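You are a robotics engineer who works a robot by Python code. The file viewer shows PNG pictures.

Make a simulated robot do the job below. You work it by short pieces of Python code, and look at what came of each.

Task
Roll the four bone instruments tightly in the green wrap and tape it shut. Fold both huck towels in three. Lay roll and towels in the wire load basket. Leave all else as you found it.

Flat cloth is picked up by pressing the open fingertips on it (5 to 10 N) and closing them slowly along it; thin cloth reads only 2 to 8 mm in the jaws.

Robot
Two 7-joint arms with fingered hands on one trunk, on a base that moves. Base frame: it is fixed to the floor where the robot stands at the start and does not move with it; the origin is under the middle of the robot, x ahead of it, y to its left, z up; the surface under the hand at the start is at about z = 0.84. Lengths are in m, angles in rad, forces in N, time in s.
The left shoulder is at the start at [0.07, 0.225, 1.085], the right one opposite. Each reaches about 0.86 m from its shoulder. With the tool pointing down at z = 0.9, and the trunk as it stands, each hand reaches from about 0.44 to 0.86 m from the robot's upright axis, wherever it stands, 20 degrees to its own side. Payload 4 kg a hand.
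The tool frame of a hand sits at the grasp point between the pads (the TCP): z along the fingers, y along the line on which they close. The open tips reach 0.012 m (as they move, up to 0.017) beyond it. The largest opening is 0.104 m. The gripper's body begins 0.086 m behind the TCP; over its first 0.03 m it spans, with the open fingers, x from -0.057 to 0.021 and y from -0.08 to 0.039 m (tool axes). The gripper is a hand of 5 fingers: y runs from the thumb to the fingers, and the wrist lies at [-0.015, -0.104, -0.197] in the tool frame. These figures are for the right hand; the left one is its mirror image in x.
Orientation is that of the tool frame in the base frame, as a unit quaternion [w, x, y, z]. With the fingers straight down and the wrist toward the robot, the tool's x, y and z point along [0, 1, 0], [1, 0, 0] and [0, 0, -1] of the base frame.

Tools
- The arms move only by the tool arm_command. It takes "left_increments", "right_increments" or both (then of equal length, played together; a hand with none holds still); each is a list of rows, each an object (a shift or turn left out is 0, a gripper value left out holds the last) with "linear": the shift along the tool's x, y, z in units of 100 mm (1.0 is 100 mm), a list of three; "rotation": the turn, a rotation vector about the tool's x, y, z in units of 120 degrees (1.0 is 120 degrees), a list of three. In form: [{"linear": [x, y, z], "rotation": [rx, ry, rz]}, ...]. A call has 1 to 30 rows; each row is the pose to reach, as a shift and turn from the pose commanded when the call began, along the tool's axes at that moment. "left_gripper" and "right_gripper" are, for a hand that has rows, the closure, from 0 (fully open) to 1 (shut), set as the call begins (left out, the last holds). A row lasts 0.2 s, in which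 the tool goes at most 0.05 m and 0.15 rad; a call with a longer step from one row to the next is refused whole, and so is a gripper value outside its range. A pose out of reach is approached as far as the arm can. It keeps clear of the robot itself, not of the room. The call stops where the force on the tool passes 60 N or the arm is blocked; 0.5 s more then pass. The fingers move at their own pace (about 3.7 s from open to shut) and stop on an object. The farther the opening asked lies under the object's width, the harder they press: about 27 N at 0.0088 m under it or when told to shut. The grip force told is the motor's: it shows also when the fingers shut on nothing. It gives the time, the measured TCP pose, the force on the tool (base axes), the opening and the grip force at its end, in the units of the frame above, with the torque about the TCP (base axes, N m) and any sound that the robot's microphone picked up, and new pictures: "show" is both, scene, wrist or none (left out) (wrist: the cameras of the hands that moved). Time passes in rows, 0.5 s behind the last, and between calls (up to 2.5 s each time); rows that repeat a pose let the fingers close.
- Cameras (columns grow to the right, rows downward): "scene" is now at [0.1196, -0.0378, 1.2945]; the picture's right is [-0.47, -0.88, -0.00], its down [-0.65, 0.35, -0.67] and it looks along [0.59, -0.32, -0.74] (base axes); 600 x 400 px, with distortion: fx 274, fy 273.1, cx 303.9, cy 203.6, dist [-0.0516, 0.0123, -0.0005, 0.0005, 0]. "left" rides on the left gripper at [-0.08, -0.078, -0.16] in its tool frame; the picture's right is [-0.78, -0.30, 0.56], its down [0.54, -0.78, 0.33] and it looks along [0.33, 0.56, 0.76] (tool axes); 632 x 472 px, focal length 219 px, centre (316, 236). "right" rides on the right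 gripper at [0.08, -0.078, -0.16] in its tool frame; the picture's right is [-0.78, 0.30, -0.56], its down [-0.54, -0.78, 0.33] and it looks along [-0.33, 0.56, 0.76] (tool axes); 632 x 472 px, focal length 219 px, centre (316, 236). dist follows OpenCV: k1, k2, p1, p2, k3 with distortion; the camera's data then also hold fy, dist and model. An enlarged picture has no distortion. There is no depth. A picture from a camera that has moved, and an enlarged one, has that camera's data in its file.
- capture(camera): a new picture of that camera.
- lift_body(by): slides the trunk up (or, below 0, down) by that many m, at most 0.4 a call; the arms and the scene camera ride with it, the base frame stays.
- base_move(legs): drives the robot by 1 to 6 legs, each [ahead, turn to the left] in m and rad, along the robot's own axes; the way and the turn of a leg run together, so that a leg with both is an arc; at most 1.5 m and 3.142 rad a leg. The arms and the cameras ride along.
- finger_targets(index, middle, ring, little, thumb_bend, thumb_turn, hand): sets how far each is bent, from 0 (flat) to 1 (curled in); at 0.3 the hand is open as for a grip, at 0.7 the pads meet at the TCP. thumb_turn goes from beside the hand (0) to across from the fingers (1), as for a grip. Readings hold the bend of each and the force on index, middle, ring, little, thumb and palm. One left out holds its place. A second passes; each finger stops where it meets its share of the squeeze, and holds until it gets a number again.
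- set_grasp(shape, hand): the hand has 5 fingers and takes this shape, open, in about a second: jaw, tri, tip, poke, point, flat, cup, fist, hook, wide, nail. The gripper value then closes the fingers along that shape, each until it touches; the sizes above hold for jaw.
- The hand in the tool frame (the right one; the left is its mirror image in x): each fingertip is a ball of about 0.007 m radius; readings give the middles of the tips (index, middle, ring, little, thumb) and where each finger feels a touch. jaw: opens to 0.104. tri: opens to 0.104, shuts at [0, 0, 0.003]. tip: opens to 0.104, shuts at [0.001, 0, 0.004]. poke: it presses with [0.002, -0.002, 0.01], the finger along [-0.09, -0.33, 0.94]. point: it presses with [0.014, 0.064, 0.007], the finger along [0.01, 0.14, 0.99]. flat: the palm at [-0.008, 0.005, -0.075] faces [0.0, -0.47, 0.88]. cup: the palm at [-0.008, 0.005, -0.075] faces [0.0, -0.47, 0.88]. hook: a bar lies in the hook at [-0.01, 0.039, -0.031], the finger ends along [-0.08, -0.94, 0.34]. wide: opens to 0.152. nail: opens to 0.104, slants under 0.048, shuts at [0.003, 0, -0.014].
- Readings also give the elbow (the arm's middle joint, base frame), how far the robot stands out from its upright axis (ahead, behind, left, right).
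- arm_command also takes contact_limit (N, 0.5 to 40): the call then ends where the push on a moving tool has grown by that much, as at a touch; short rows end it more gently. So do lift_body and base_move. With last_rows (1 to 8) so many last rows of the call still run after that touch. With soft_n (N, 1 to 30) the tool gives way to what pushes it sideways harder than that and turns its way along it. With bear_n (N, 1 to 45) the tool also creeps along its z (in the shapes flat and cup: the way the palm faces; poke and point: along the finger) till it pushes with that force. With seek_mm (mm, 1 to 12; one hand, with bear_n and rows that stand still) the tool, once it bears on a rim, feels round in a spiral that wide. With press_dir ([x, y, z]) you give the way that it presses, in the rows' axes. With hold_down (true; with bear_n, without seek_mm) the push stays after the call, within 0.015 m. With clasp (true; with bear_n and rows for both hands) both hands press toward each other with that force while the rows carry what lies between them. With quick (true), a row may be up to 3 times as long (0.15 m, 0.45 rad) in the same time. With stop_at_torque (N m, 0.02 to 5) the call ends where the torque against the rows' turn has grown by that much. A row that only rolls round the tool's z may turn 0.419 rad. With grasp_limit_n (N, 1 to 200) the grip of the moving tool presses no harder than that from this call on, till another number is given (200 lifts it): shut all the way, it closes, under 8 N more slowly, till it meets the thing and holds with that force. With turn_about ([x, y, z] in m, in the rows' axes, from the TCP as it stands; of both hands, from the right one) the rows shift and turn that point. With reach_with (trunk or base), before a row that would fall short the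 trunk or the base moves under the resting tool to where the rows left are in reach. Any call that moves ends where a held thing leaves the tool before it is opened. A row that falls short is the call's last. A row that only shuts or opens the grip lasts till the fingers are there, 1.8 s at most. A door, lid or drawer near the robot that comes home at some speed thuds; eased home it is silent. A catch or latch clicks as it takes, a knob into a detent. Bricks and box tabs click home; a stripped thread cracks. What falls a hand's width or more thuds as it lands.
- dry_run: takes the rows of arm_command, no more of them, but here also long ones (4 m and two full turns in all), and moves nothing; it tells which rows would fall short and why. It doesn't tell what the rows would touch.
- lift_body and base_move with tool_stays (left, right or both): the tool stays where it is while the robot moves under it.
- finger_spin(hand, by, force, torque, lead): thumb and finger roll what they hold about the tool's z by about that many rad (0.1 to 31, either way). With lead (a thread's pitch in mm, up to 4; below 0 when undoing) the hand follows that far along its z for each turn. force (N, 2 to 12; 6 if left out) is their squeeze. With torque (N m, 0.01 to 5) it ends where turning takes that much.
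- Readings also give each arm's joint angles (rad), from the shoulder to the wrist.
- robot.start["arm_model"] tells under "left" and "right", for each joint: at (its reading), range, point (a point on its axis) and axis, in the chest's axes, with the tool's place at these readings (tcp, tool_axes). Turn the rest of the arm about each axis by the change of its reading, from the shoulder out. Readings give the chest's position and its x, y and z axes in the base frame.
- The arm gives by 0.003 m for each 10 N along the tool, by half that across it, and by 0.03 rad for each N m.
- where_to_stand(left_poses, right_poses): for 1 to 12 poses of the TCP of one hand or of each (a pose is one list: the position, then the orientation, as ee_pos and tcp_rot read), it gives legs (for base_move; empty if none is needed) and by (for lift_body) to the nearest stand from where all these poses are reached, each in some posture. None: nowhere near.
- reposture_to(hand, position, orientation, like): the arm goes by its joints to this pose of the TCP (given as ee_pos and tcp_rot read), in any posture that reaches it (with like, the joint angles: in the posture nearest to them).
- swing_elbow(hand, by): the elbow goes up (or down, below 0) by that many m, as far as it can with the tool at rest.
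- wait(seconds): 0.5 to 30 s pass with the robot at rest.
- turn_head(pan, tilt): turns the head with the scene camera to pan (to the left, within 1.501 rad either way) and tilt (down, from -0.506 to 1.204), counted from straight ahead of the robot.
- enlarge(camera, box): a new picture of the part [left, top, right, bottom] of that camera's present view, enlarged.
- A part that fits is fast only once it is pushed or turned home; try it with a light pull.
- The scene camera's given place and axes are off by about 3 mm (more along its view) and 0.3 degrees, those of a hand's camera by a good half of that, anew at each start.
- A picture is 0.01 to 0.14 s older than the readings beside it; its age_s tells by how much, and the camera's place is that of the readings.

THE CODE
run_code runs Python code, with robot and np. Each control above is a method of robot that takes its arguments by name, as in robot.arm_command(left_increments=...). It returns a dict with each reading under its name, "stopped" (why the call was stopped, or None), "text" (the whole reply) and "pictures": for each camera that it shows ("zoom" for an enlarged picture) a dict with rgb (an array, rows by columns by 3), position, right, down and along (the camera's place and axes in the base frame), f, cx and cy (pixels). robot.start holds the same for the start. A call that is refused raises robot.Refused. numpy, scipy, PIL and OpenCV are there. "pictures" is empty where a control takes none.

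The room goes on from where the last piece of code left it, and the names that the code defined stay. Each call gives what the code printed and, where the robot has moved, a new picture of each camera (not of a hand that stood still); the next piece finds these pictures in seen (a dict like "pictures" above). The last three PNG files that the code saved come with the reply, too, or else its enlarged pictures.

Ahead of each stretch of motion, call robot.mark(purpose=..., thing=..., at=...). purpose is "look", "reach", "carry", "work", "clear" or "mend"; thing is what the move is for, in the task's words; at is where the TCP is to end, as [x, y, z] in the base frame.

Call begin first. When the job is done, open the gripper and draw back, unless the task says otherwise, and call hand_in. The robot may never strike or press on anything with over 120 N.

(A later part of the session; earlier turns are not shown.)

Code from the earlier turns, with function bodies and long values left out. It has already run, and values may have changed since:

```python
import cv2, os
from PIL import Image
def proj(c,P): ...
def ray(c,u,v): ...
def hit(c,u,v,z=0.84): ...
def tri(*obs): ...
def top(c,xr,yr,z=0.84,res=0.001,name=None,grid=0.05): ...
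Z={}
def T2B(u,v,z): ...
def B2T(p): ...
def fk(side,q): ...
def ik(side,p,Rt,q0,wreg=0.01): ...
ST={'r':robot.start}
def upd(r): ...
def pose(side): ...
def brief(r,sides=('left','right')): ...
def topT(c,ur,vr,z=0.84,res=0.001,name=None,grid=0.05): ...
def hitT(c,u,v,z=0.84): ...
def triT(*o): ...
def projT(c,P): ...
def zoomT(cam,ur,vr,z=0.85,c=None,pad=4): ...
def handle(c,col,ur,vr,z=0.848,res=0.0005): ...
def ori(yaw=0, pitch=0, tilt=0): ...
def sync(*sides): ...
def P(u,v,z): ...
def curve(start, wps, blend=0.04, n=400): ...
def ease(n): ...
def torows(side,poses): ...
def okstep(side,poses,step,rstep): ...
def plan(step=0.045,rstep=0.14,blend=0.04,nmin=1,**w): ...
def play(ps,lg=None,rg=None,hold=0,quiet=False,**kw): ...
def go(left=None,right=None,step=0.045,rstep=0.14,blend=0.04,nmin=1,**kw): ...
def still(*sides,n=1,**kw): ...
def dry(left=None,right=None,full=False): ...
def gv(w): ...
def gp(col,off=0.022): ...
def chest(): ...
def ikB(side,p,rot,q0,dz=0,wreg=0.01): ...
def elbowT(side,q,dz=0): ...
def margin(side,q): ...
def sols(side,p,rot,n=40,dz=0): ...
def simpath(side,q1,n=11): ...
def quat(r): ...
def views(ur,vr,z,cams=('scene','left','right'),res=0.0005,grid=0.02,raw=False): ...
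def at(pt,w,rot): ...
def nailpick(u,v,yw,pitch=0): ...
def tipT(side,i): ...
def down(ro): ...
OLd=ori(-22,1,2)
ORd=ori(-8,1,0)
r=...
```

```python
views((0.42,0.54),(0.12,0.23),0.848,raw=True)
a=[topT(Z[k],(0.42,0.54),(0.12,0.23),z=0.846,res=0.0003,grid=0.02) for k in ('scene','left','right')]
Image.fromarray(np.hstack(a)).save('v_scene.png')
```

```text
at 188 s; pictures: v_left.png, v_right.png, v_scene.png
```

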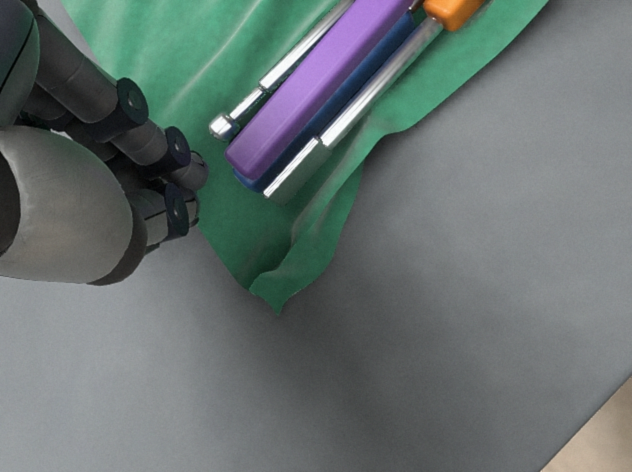

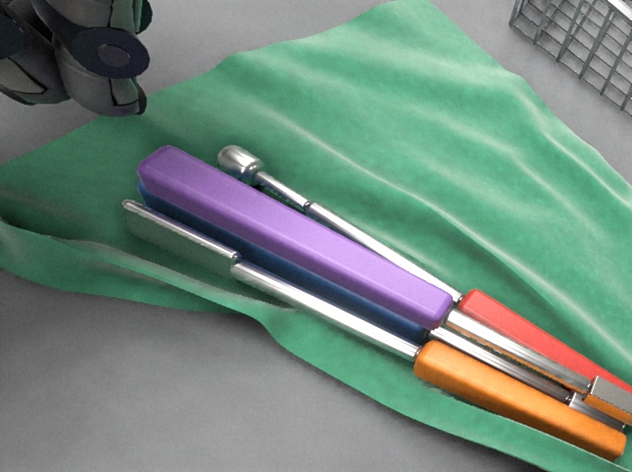

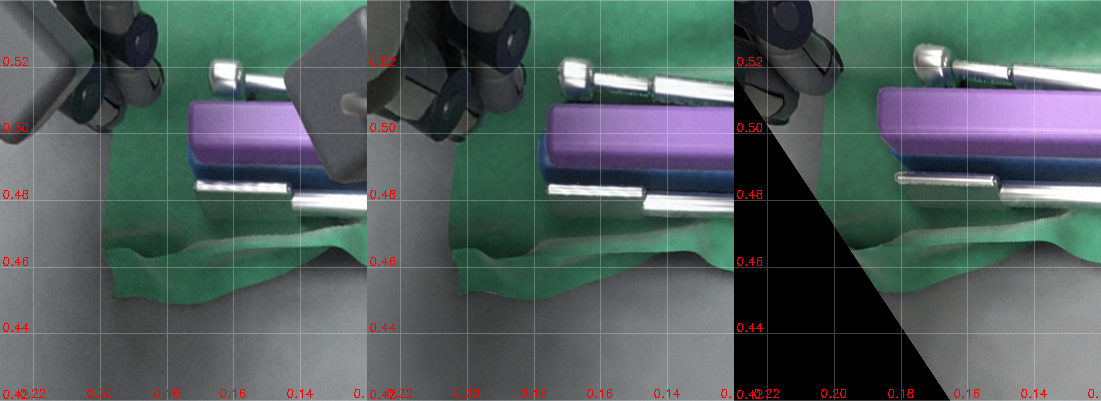

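```python
views((0.41,0.70),(-0.08,0.24),0.848,res=0.0005)
print(ST['r']['left_fingertips'],ST['r']['right_fingertips'])
```

```text
[[-0.0078, 0.0022, 0.0049], [0.0104, 0.0032, 0.0039], [0.0271, 0.0037, 0.0005], [0.043, 0.0045, -0.0116], [0.0016, -0.0065, 0.0037]] [[0.0057, 0.0056, 0.0057], [-0.0109, -0.0005, 0.0048], [-0.028, 0.0007, -0.0003], [-0.0429, 0.0023, -0.0125], [0.0017, -0.0062, 0.0023]]
at 191 s; pictures: v_scene.png, v_left.png, v_right.png
```

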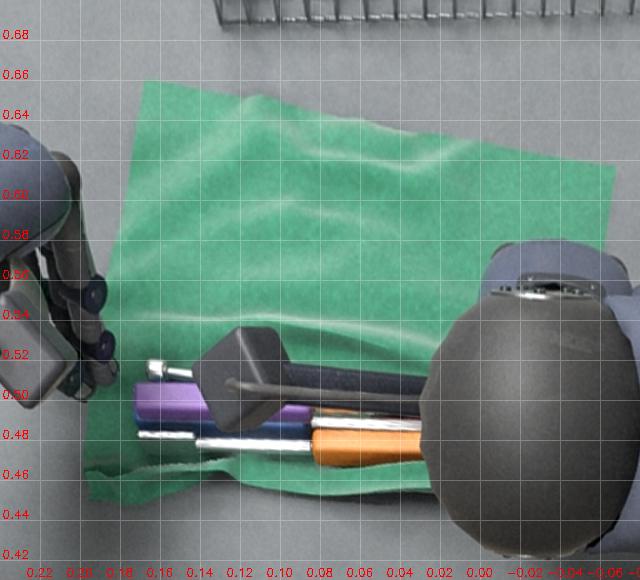

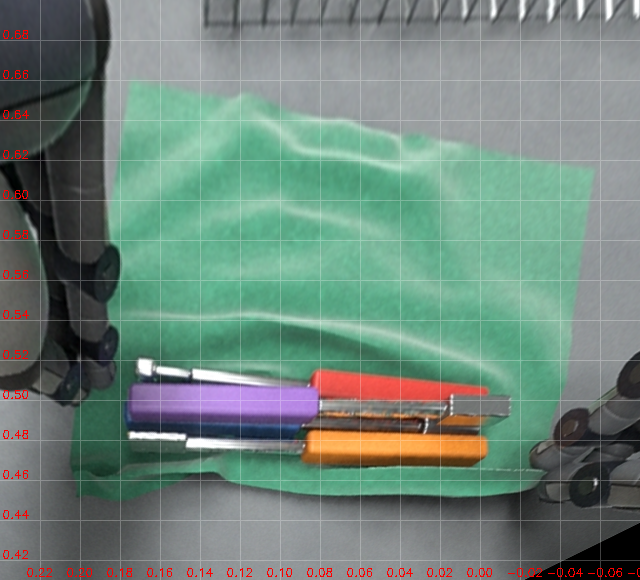

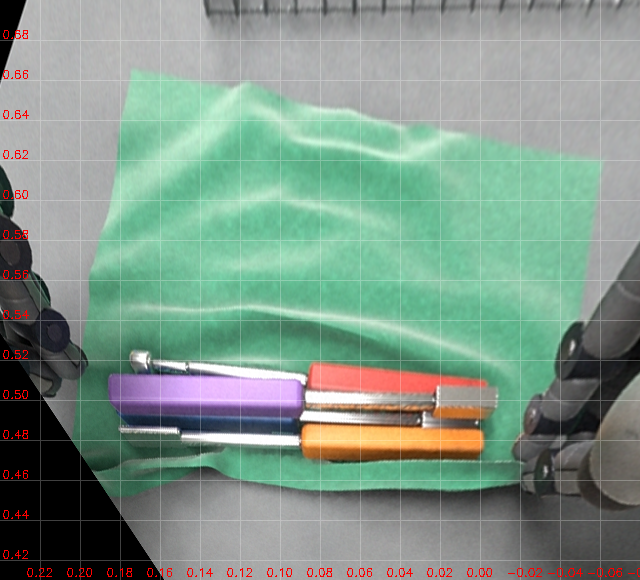

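```python
robot.mark(purpose='mend',thing='near edge of the green wrap',at=list(P(0.464,0.195,0.853)))
OLe=ori(-16,2,1); sync()
r=go(left=[(P(0.468,0.197,0.884),OLe),(P(0.464,0.196,0.875),OLe),(P(0.464,0.195,0.858),OLe)],right=[(P(0.453,-0.013,0.874),ORd)],step=0.007,blend=0.008,lg=gv(0.026))
print([tipT('left',i).round(4) for i in (0,1,4)])
r=still('left',n=4,bear_n=9)
r=still('left',n=7,bear_n=9,lg=1,grasp_limit_n=7,show='wrist'); print(r['left_fingertips'])
views((0.42,0.54),(0.12,0.23),0.848,raw=True)
```

```text
t 193.9 stopped None
  left T [0.4638 0.195  0.8581] F [-1.9, 0.3, 2.1] w 0.0272 g 0.0 ff [0.2, 0.0, 0.1, 0.1, 0.0, 0.0] q [0.874, 1.061, -1.412, 2.129, 0.456, -0.948, 1.066]
  right T [ 0.452  -0.0135  0.8748] F [-1.6, 1.0, -1.0] w 0.0 g 14.8 ff [0.0, 0.1, 0.0, 0.0, 0.0, 0.0] q [0.967, 0.358, -1.511, 1.984, 0.325, -1.73, 1.646]
[array([0.4815, 0.1831, 0.8547]), array([0.4859, 0.201 , 0.8549]), array([0.4439, 0.201 , 0.8538])]
t 195.0 stopped None
  left T [0.4639 0.1951 0.8528] F [-0.4, 1.2, 6.7] w 0.0272 g 0.1 ff [0.4, 0.0, 0.0, 0.1, 2.5, 0.1] q [0.862, 1.056, -1.414, 2.119, 0.442, -0.939, 1.07]
t 198.1 stopped None
  left T [0.4639 0.194  0.8535] F [-3.3, -0.6, 9.2] w 0.0 g 6.5 ff [0.0, 0.1, 0.0, 0.1, 0.0, 0.0] q [0.862, 1.054, -1.414, 2.119, 0.442, -0.937, 1.07]
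[[-0.005, 0.0007, 0.0032], [0.0114, -0.0002, 0.0036], [0.0286, -0.0006, -0.0008], [0.0426, 0.0017, -0.0116], [0.0008, -0.0054, 0.0039]]
at 198 s; pictures: scene, right, left, v_scene.png, v_left.png, v_right.png
```

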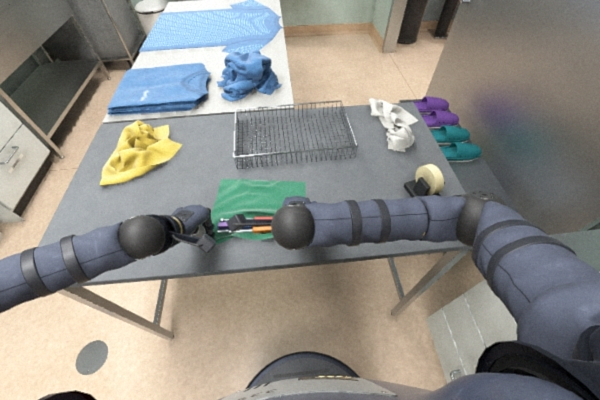

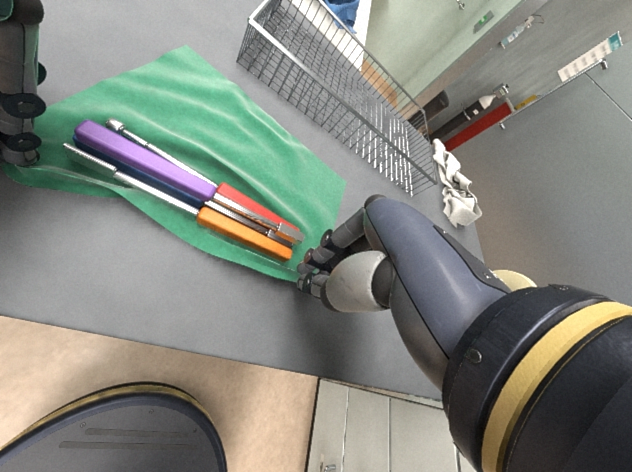

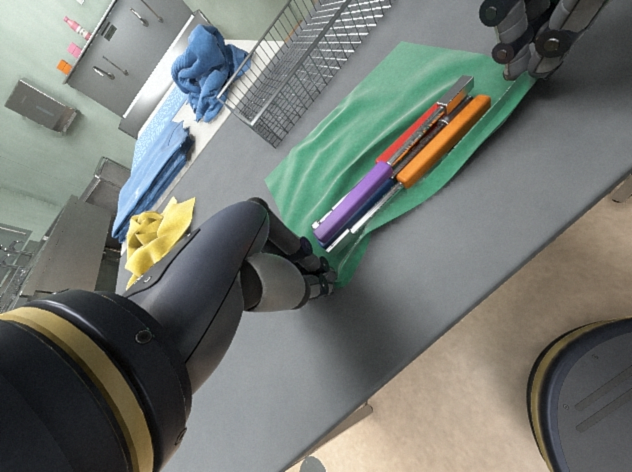

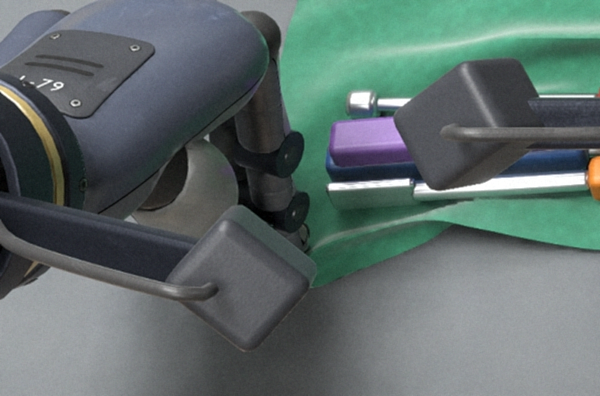

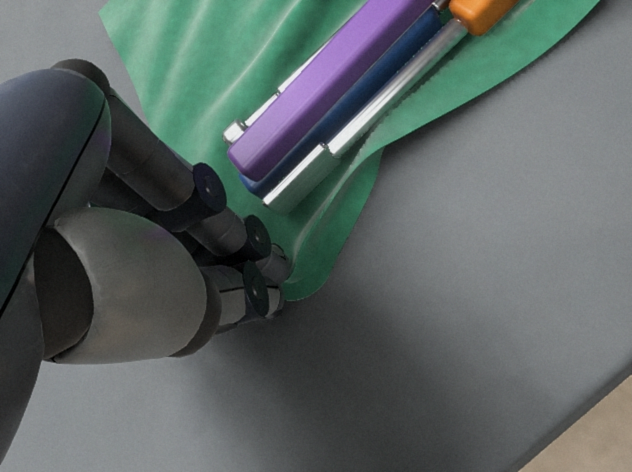

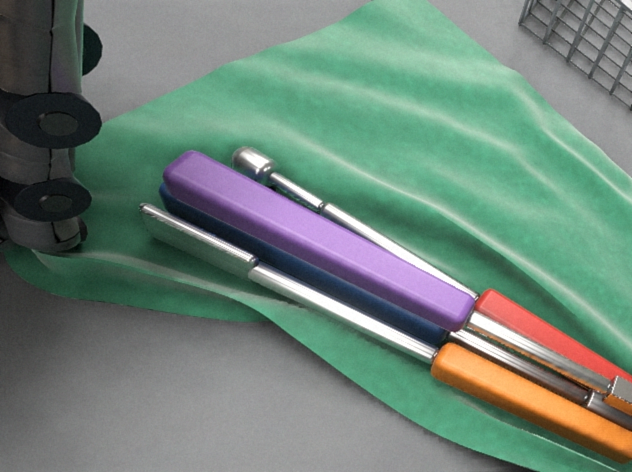

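```python
robot.mark(purpose='work',thing='green wrap: fold the flap over the instruments',at=list(P(0.52,0.18,0.88)))
sync()
r=go(left=[(P(0.466,0.192,0.866),OLe),(P(0.479,0.190,0.877),OLe)],step=0.004,blend=0.006,grasp_limit_n=15,show='wrist')
views((0.42,0.56),(-0.05,0.22),0.86,raw=True)
```

```text
t 200.4 stopped None
  left T [0.4788 0.191  0.8742] F [-2.8, -0.7, 0.8] w 0.0 g 3.4 ff [0.1, 0.1, 0.0, 0.0, 0.1, 0.1] q [0.915, 1.044, -1.388, 2.112, 0.531, -0.963, 1.026]
at 201 s; pictures: scene, left, v_scene.png, v_left.png, v_right.png
```

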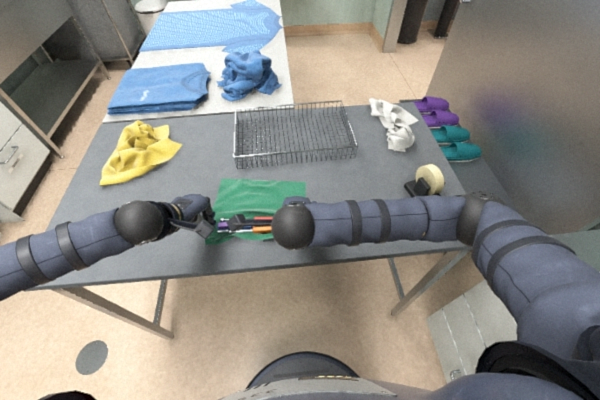

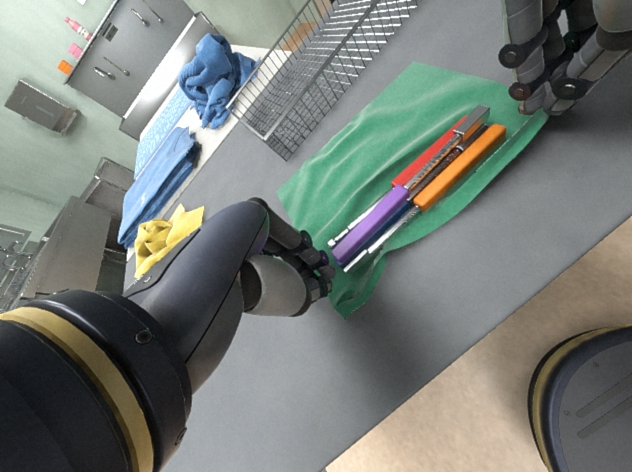

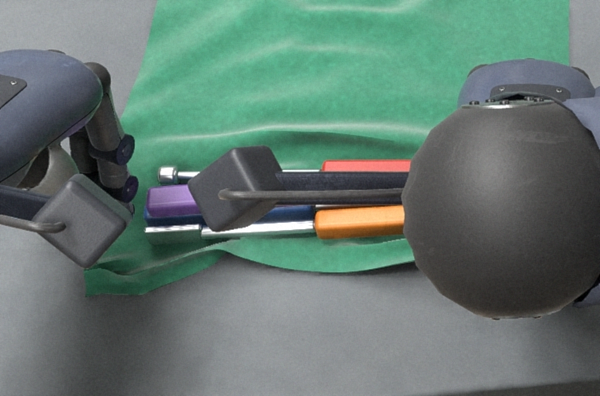

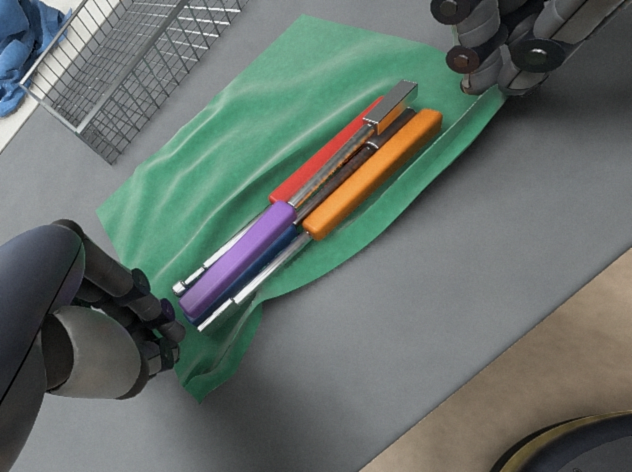

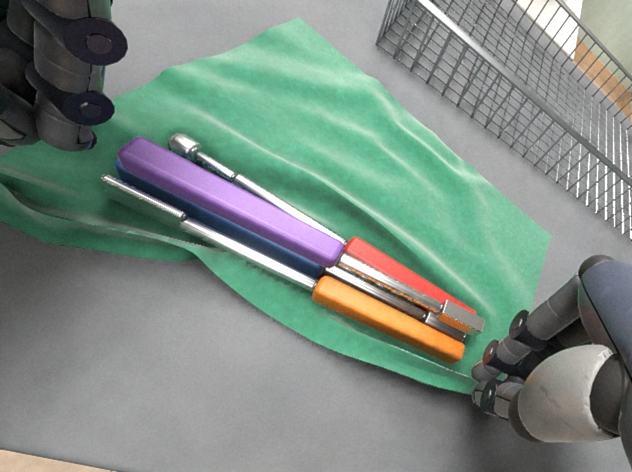

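```python
robot.mark(purpose='mend',thing='near edge of the green wrap',at=list(P(0.469,0.192,0.853)))
OLf=ori(0,-1,0); ORf=ori(6,0,-12); sync()
r=go(left=[(P(0.474,0.194,0.886),ori(-8,0,0)),(P(0.469,0.193,0.88),OLf),(P(0.469,0.192,0.858),OLf)],right=[(P(0.453,-0.012,0.875),ORf)],step=0.007,rstep=0.06,blend=0.006,lg=gv(0.046),show='wrist')
print([tipT('left',i).round(4) for i in (0,1,4)])
views((0.42,0.54),(0.12,0.23),0.848,raw=True)
a=[topT(Z[k],(0.42,0.54),(0.12,0.23),z=0.846,res=0.0003,grid=0.02) for k in ('scene','left','right')]
Image.fromarray(np.hstack(a)).save('v_scene.png')
```

```text
t 204.9 stopped None
  left T [0.4687 0.1921 0.858 ] F [-2.3, 1.2, 2.7] w 0.0464 g 0.0 ff [0.1, 0.0, 0.0, 0.0, 0.0, 0.0] q [0.848, 0.949, -1.36, 2.126, 0.407, -1.244, 1.306]
  right T [ 0.4532 -0.0122  0.8749] F [-1.5, 1.2, -1.6] w 0.0 g 14.7 ff [0.0, 0.0, 0.0, 0.0, 0.1, 0.0] q [0.951, 0.564, -1.484, 2.061, 0.382, -1.297, 1.511]
[array([0.4983, 0.1858, 0.8533]), array([0.4988, 0.2039, 0.8538]), array([0.4382, 0.1921, 0.8553])]
at 205 s; pictures: scene, right, left, v_left.png, v_right.png, v_scene.png
```

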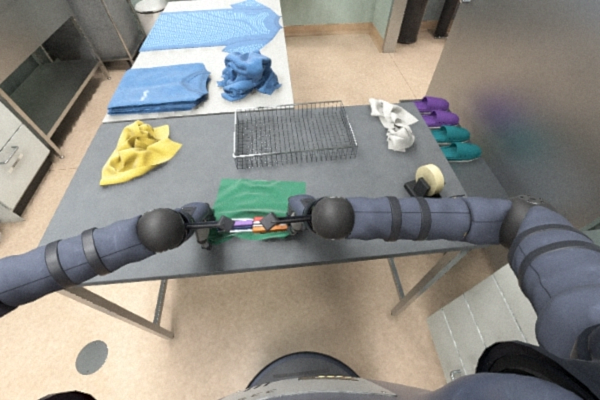

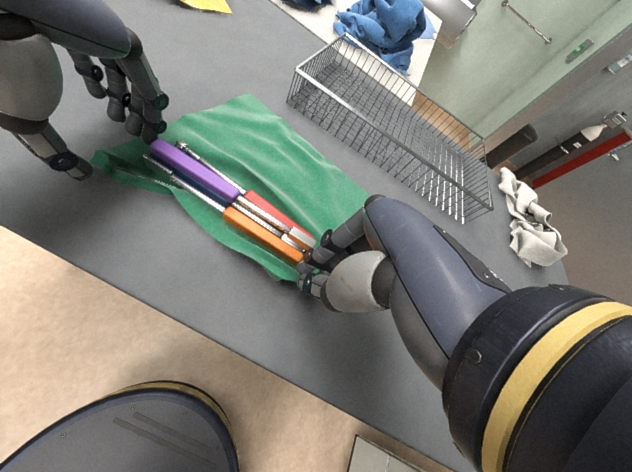

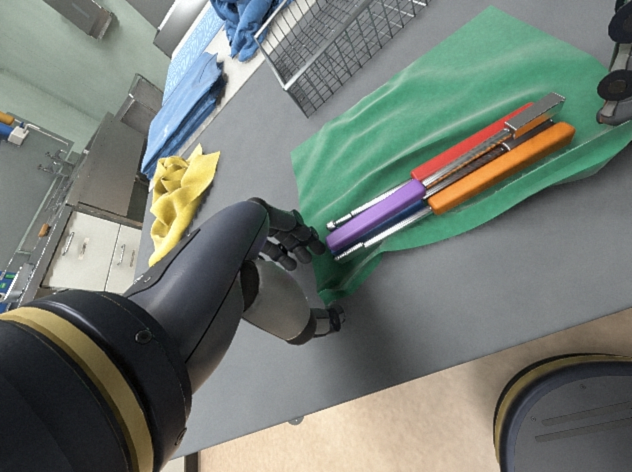

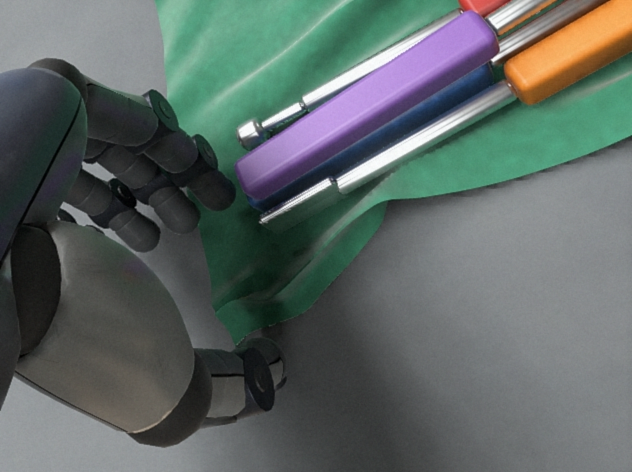

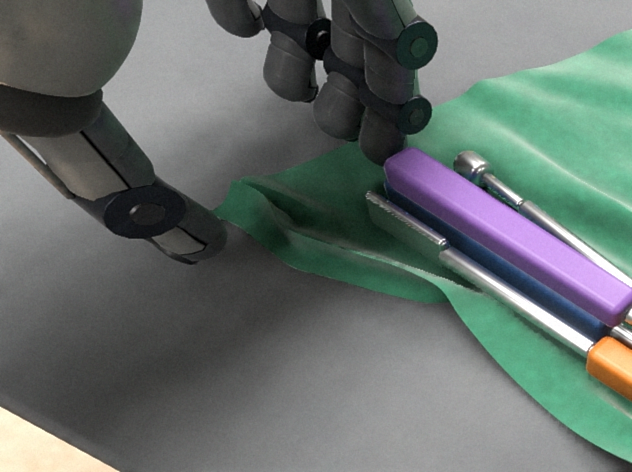

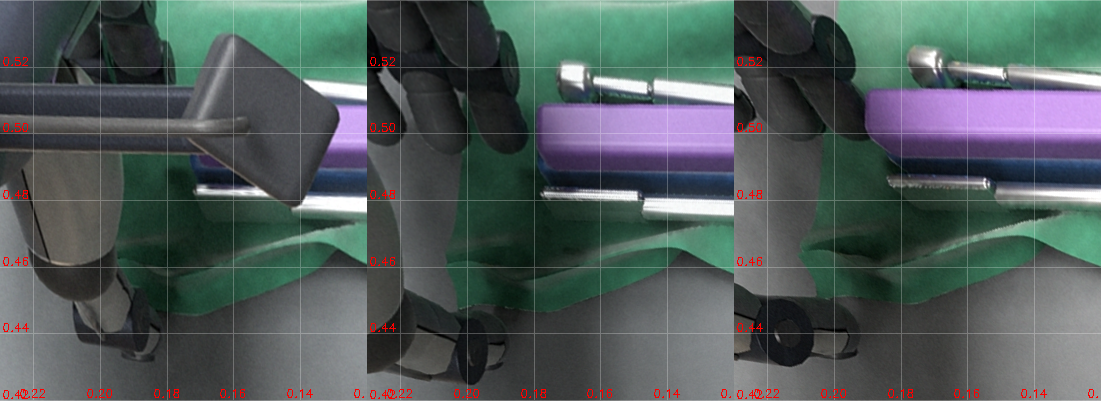

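```python
r=still('left',n=4,bear_n=9)
r=still('left',n=9,bear_n=9,lg=1,grasp_limit_n=7); print(r['left_fingertips'])
views((0.42,0.54),(0.12,0.23),0.848,raw=True,cams=('right',)); os.rename('v_right.png','pre.png')
robot.mark(purpose='work',thing='green wrap: fold the flap over the instruments',at=list(P(0.52,0.18,0.88)))
r=go(left=[(P(0.470,0.191,0.862),OLf),(P(0.476,0.190,0.872),OLf)],step=0.004,blend=0.004,show='wrist')
views((0.42,0.56),(-0.05,0.22),0.86,raw=True,cams=('left','right'))
```

```text
t 206.2 stopped None
  left T [0.4692 0.1918 0.8527] F [-2.8, 0.6, 3.9] w 0.0464 g 0.1 ff [0.1, 0.1, 0.0, 0.0, 0.1, 0.0] q [0.838, 0.944, -1.363, 2.114, 0.391, -1.236, 1.311]
t 210.5 stopped None
  left T [0.4695 0.1916 0.8535] F [-2.1, 0.5, 8.8] w 0.0 g 7.2 ff [0.0, 0.1, 0.0, 0.0, 0.0, 0.1] q [0.838, 0.944, -1.36, 2.114, 0.394, -1.234, 1.307]
[[-0.007, 0.0036, 0.0048], [0.0112, 0.0011, 0.0053], [0.0286, 0.0006, 0.0002], [0.0428, 0.0026, -0.0111], [-0.001, -0.0081, 0.0046]]
t 212.2 stopped None
  left T [0.4755 0.1902 0.8682] F [-2.9, -0.9, 2.0] w 0.0 g 7.4 ff [0.0, 0.1, 0.0, 0.1, 0.0, 0.0] q [0.871, 0.942, -1.339, 2.119, 0.454, -1.257, 1.274]
at 212 s; pictures: scene, left, pre.png, v_left.png, v_right.png
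```

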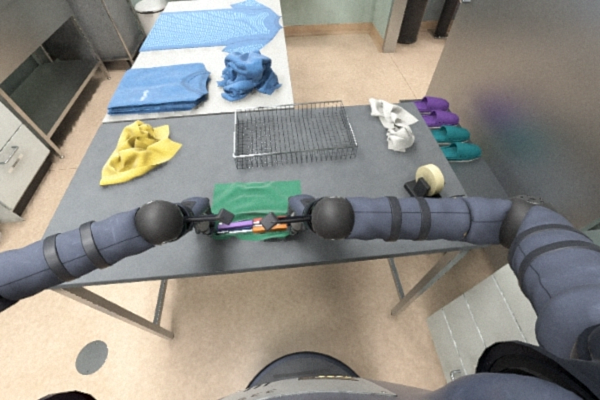

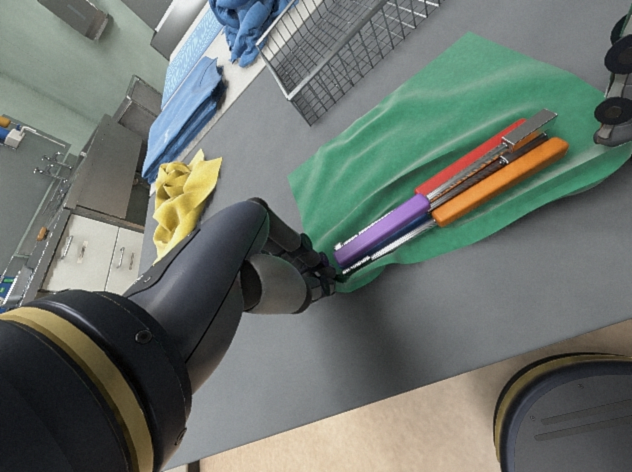

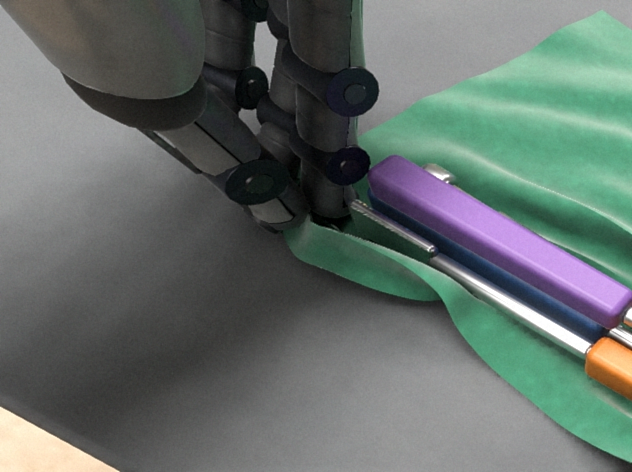

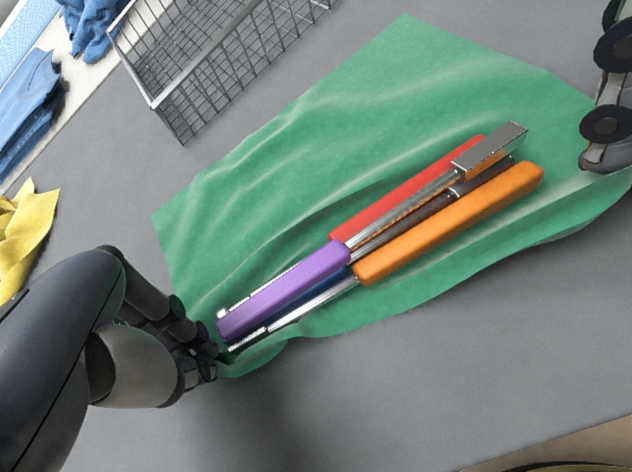

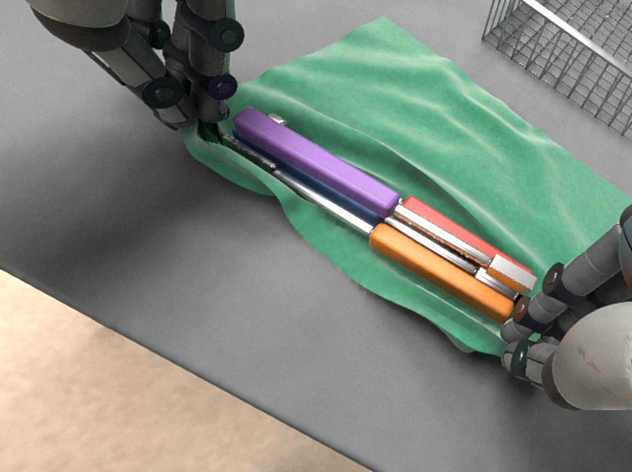

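```python
sync()
r=go(left=[(P(0.482,0.196,0.877),OLf),(P(0.492,0.197,0.885),OLf)],right=[(P(0.457,-0.016,0.880),ORf),(P(0.462,-0.017,0.883),ORf)],step=0.003,blend=0.005,show='wrist')
views((0.42,0.56),(-0.05,0.22),0.86,raw=True,cams=('left','right'))
z=zoomT('scene',(0.42,0.68),(-0.08,0.23),0.85); topT(z,(0.42,0.68),(-0.08,0.23),z=0.848,res=0.0005,name='a.png',grid=0.02);
```

```text
t 214.7 stopped None
  left T [0.492  0.1967 0.8847] F [-1.5, -0.1, 0.8] w 0.0 g 6.5 ff [0.0, 0.1, 0.1, 0.0, 0.0, 0.0] q [0.911, 0.942, -1.311, 2.093, 0.517, -1.264, 1.227]
  right T [ 0.4621 -0.0165  0.8827] F [-2.1, 1.6, -0.3] w 0.0 g 14.8 ff [0.0, 0.0, 0.1, 0.1, 0.0, 0.0] q [0.969, 0.576, -1.464, 2.056, 0.415, -1.288, 1.489]
at 215 s; pictures: scene, right, left, v_left.png, v_right.png, a.png
```

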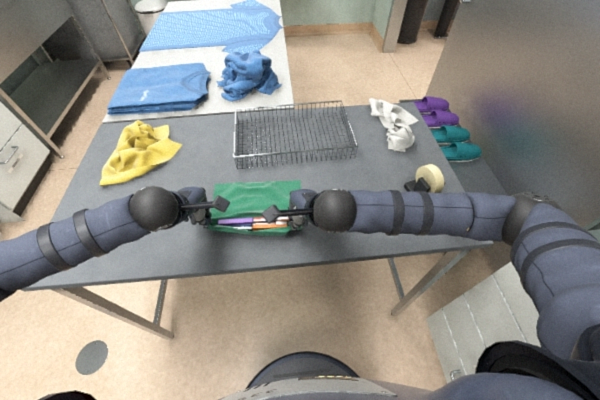

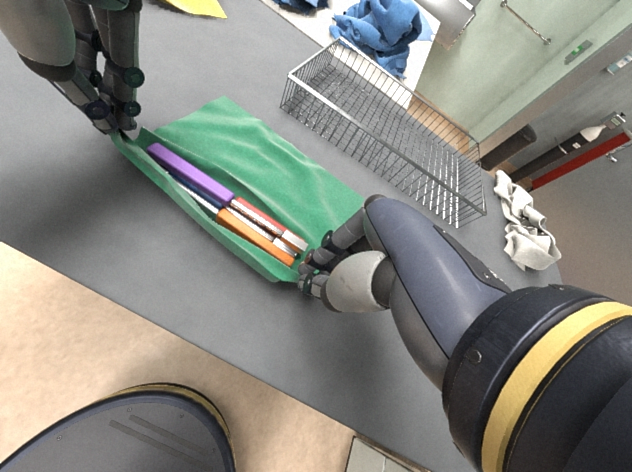

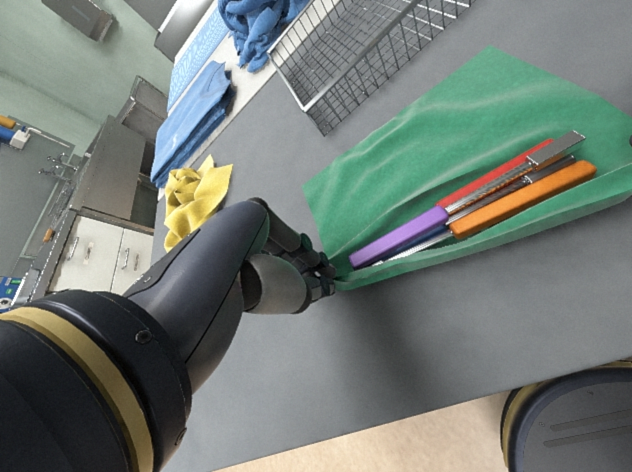

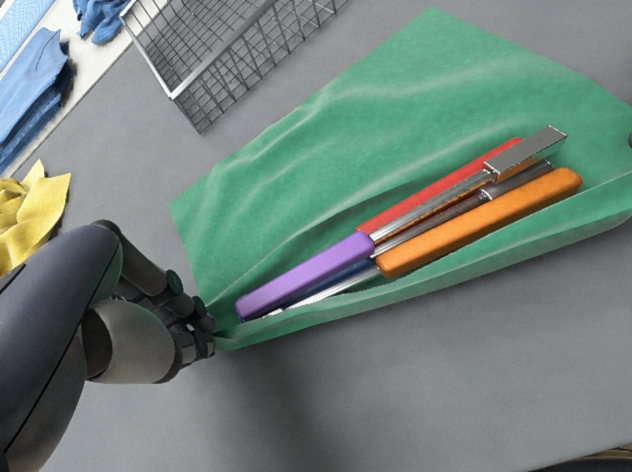

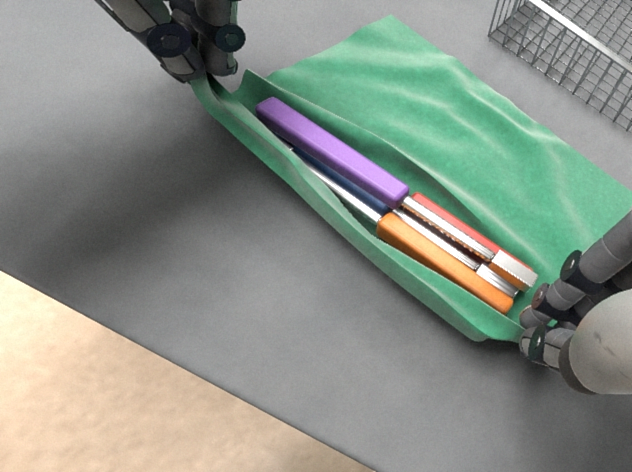

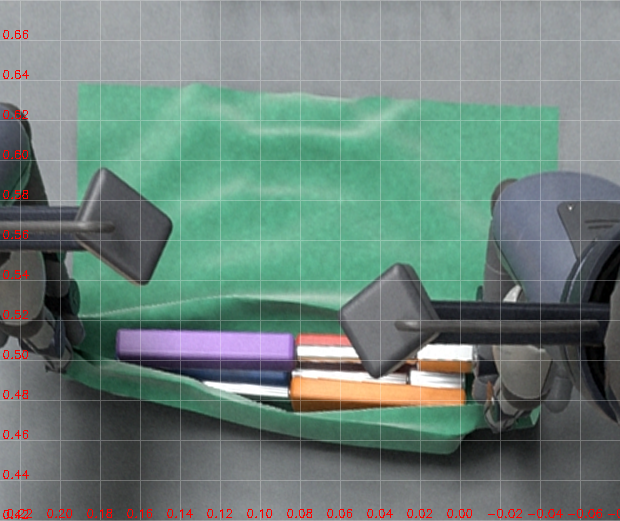

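```python
b,c=Z['left'],Z['right']
print('purple butt top',triT((b,240,303),(c,264,104)),'purple tip',triT((b,560,131),(c,535,275)))
r=go(left=[(P(0.505,0.198,0.887),OLf),(P(0.517,0.198,0.883),OLf)],right=[(P(0.480,-0.018,0.887),ORf),(P(0.497,-0.019,0.885),ORf)],step=0.005,blend=0.005,show='wrist')
views((0.44,0.58),(-0.05,0.22),0.86,raw=True)
```

```text
purple butt top (array([0.4954, 0.1652, 0.8755]), array([0.0012, 0.0012])) purple tip (array([0.4923, 0.0011, 0.8725]), array([0.0028, 0.0028]))
t 216.7 stopped None
  left T [0.5164 0.198  0.8826] F [-4.3, -0.8, 1.9] w 0.0 g 7.0 ff [0.0, 0.0, 0.1, 0.0, 0.0, 0.0] q [0.932, 0.908, -1.299, 2.007, 0.548, -1.234, 1.178]
  right T [ 0.4969 -0.0188  0.8847] F [-2.8, 1.4, -0.3] w 0.0 g 15.0 ff [0.0, 0.0, 0.0, 0.0, 0.0, 0.1] q [1.016, 0.562, -1.452, 1.951, 0.483, -1.22, 1.431]
at 217 s; pictures: scene, right, left, v_scene.png, v_left.png, v_right.png
```

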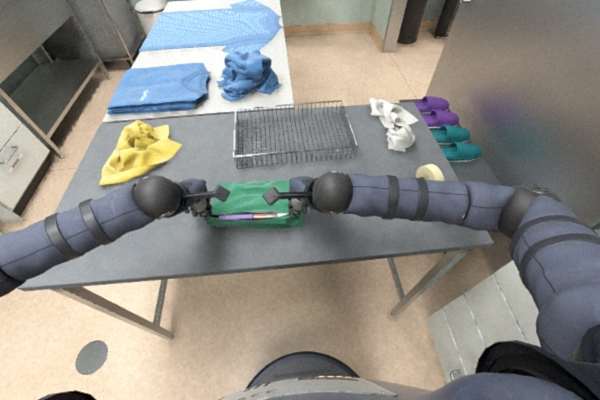

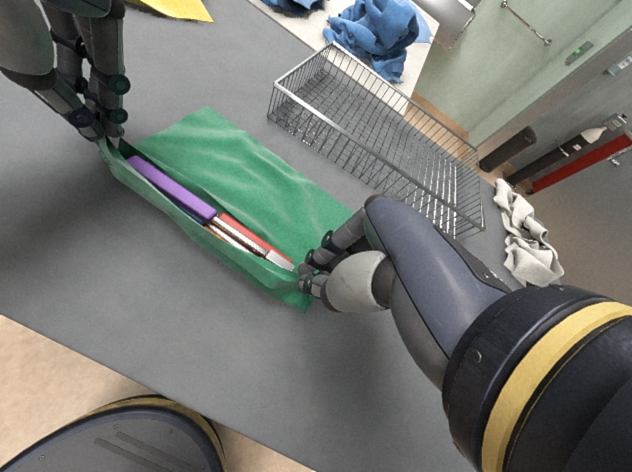

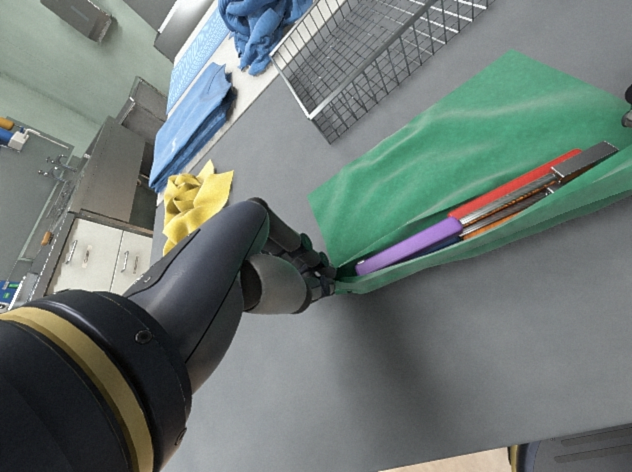

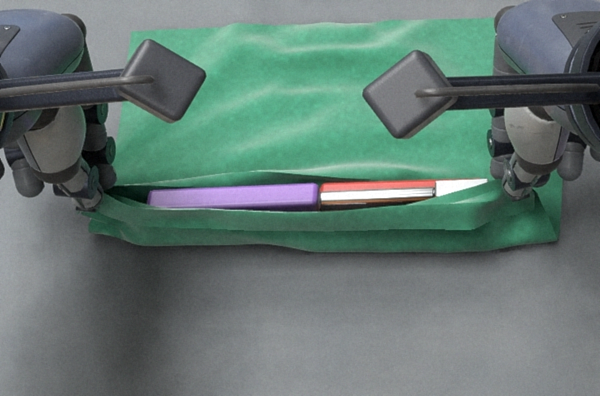

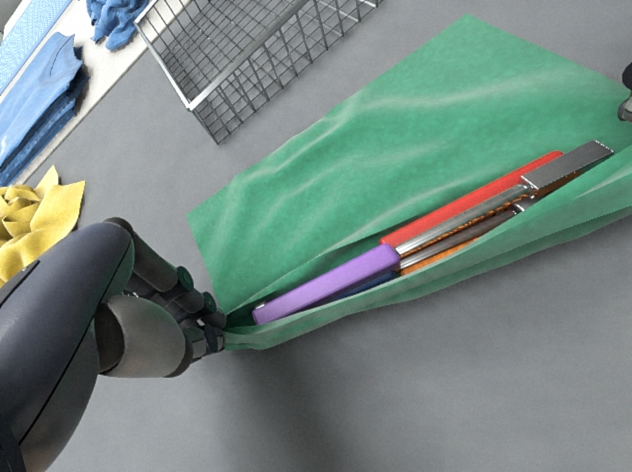

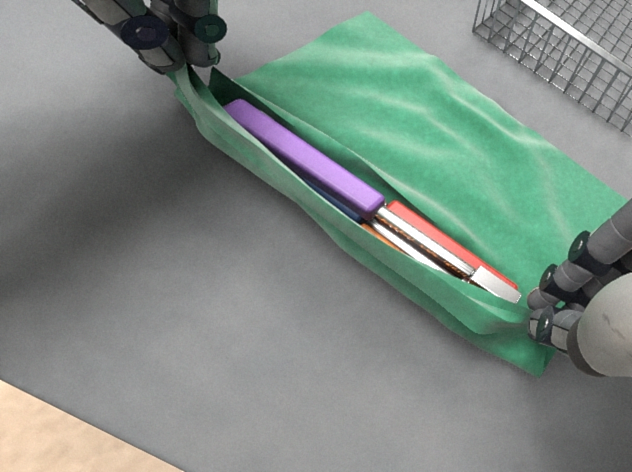

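```python
r=go(left=[(P(0.508,0.198,0.889),OLf),(P(0.504,0.198,0.902),OLf)],right=[(P(0.489,-0.019,0.888),ORf),(P(0.486,-0.019,0.898),ORf)],step=0.004,blend=0.005,show='wrist')
views((0.44,0.58),(-0.05,0.22),0.86,raw=True)
```

```text
t 218.6 stopped None
  left T [0.5042 0.1984 0.9019] F [-2.9, 0.9, 0.8] w 0.0 g 6.8 ff [0.1, 0.0, 0.1, 0.0, 0.1, 0.1] q [0.946, 0.937, -1.279, 2.079, 0.572, -1.285, 1.187]
  right T [ 0.4862 -0.0187  0.8976] F [-1.6, 1.4, -3.8] w 0.0 g 14.5 ff [0.1, 0.1, 0.0, 0.0, 0.0, 0.0] q [1.021, 0.571, -1.44, 2.007, 0.49, -1.267, 1.443]
at 219 s; pictures: scene, right, left, v_scene.png, v_left.png, v_right.png
```

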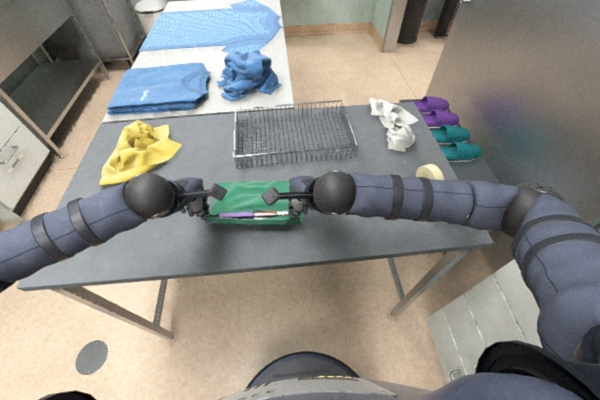

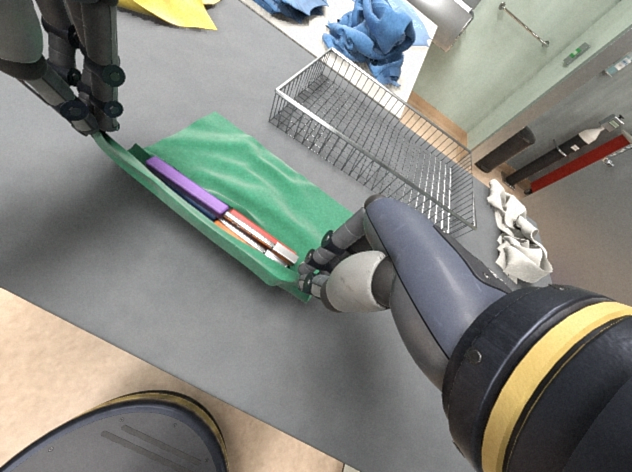

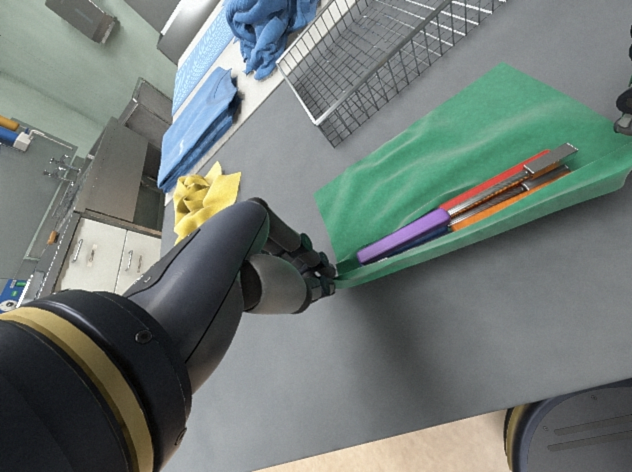

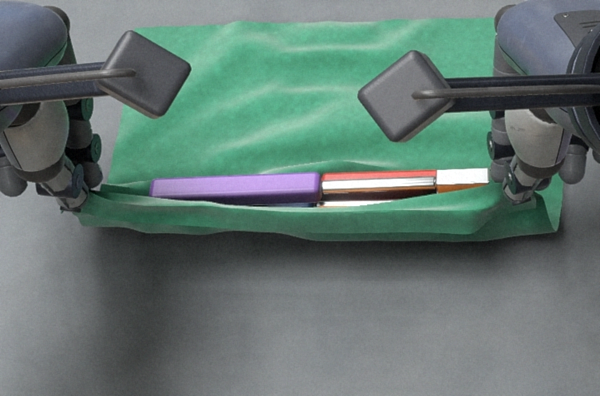

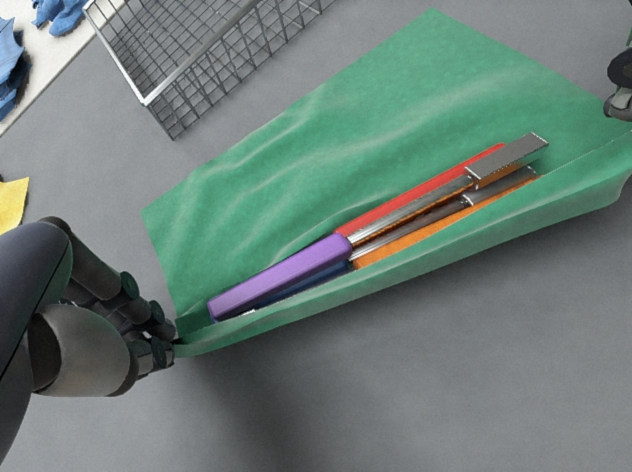

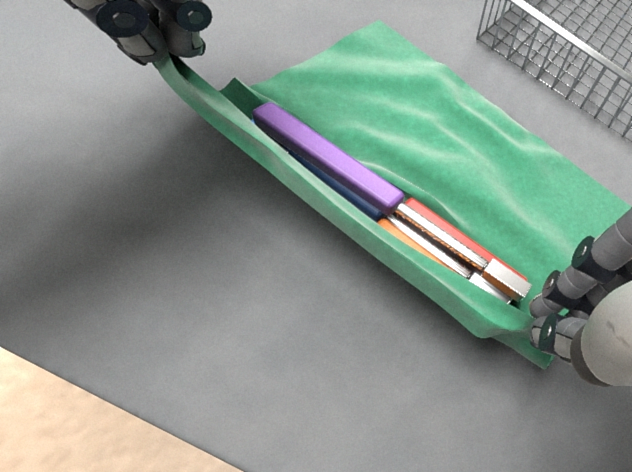

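```python
a,b,c=Z['scene'],Z['left'],Z['right']
print('purple butt top',triT((b,213,307),(c,262,109)),triT((a,153,182),(b,213,307),(c,262,109)),'purple tip',triT((b,540,139),(c,524,285)))
print('far L',hitT(a,133,27,0.841),hitT(b,142,209,0.841),hitT(c,378,21,0.841),'far R',hitT(b,433,8,0.841))
print('fold R',triT((a,557,232),(c,548,367)))
```

```text
purple butt top (array([0.5149, 0.1654, 0.8735]), array([0.0004, 0.0004])) (array([0.5131, 0.1627, 0.8768]), array([0.0021, 0.0019, 0.0003])) purple tip (array([0.5061, 0.0012, 0.8726]), array([0.002, 0.002]))
far L [0.6485 0.1911 0.841 ] [0.6502 0.1929 0.841 ] [0.6536 0.1982 0.841 ] far R [ 0.6315 -0.0487  0.841 ]
fold R (array([ 0.489 , -0.0411,  0.8333]), array([0., 0.]))
at 219 s; pictures: none, as the robot has not moved
```

```python
r=go(left=[(P(0.521,0.197,0.899),OLf),(P(0.535,0.196,0.888),OLf),(P(0.543,0.195,0.876),OLf)],right=[(P(0.504,-0.019,0.896),ORf),(P(0.521,-0.020,0.886),ORf),(P(0.531,-0.020,0.875),ORf)],step=0.006,blend=0.008,show='wrist')
views((0.46,0.58),(-0.05,0.22),0.86,raw=True)
```

```text
t 221.2 stopped None
  left T [0.5436 0.1958 0.8759] F [-3.1, 0.0, 1.6] w 0.0 g 6.8 ff [0.1, 0.1, 0.0, 0.0, 0.0, 0.1] q [0.956, 0.853, -1.306, 1.897, 0.567, -1.196, 1.14]
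  right T [ 0.5311 -0.02    0.8746] F [-2.1, 1.8, 0.7] w 0.0 g 15.2 ff [0.0, 0.0, 0.1, 0.1, 0.1, 0.0] q [1.016, 0.531, -1.429, 1.819, 0.517, -1.14, 1.356]
at 221 s; pictures: scene, right, left, v_scene.png, v_left.png, v_right.png
```

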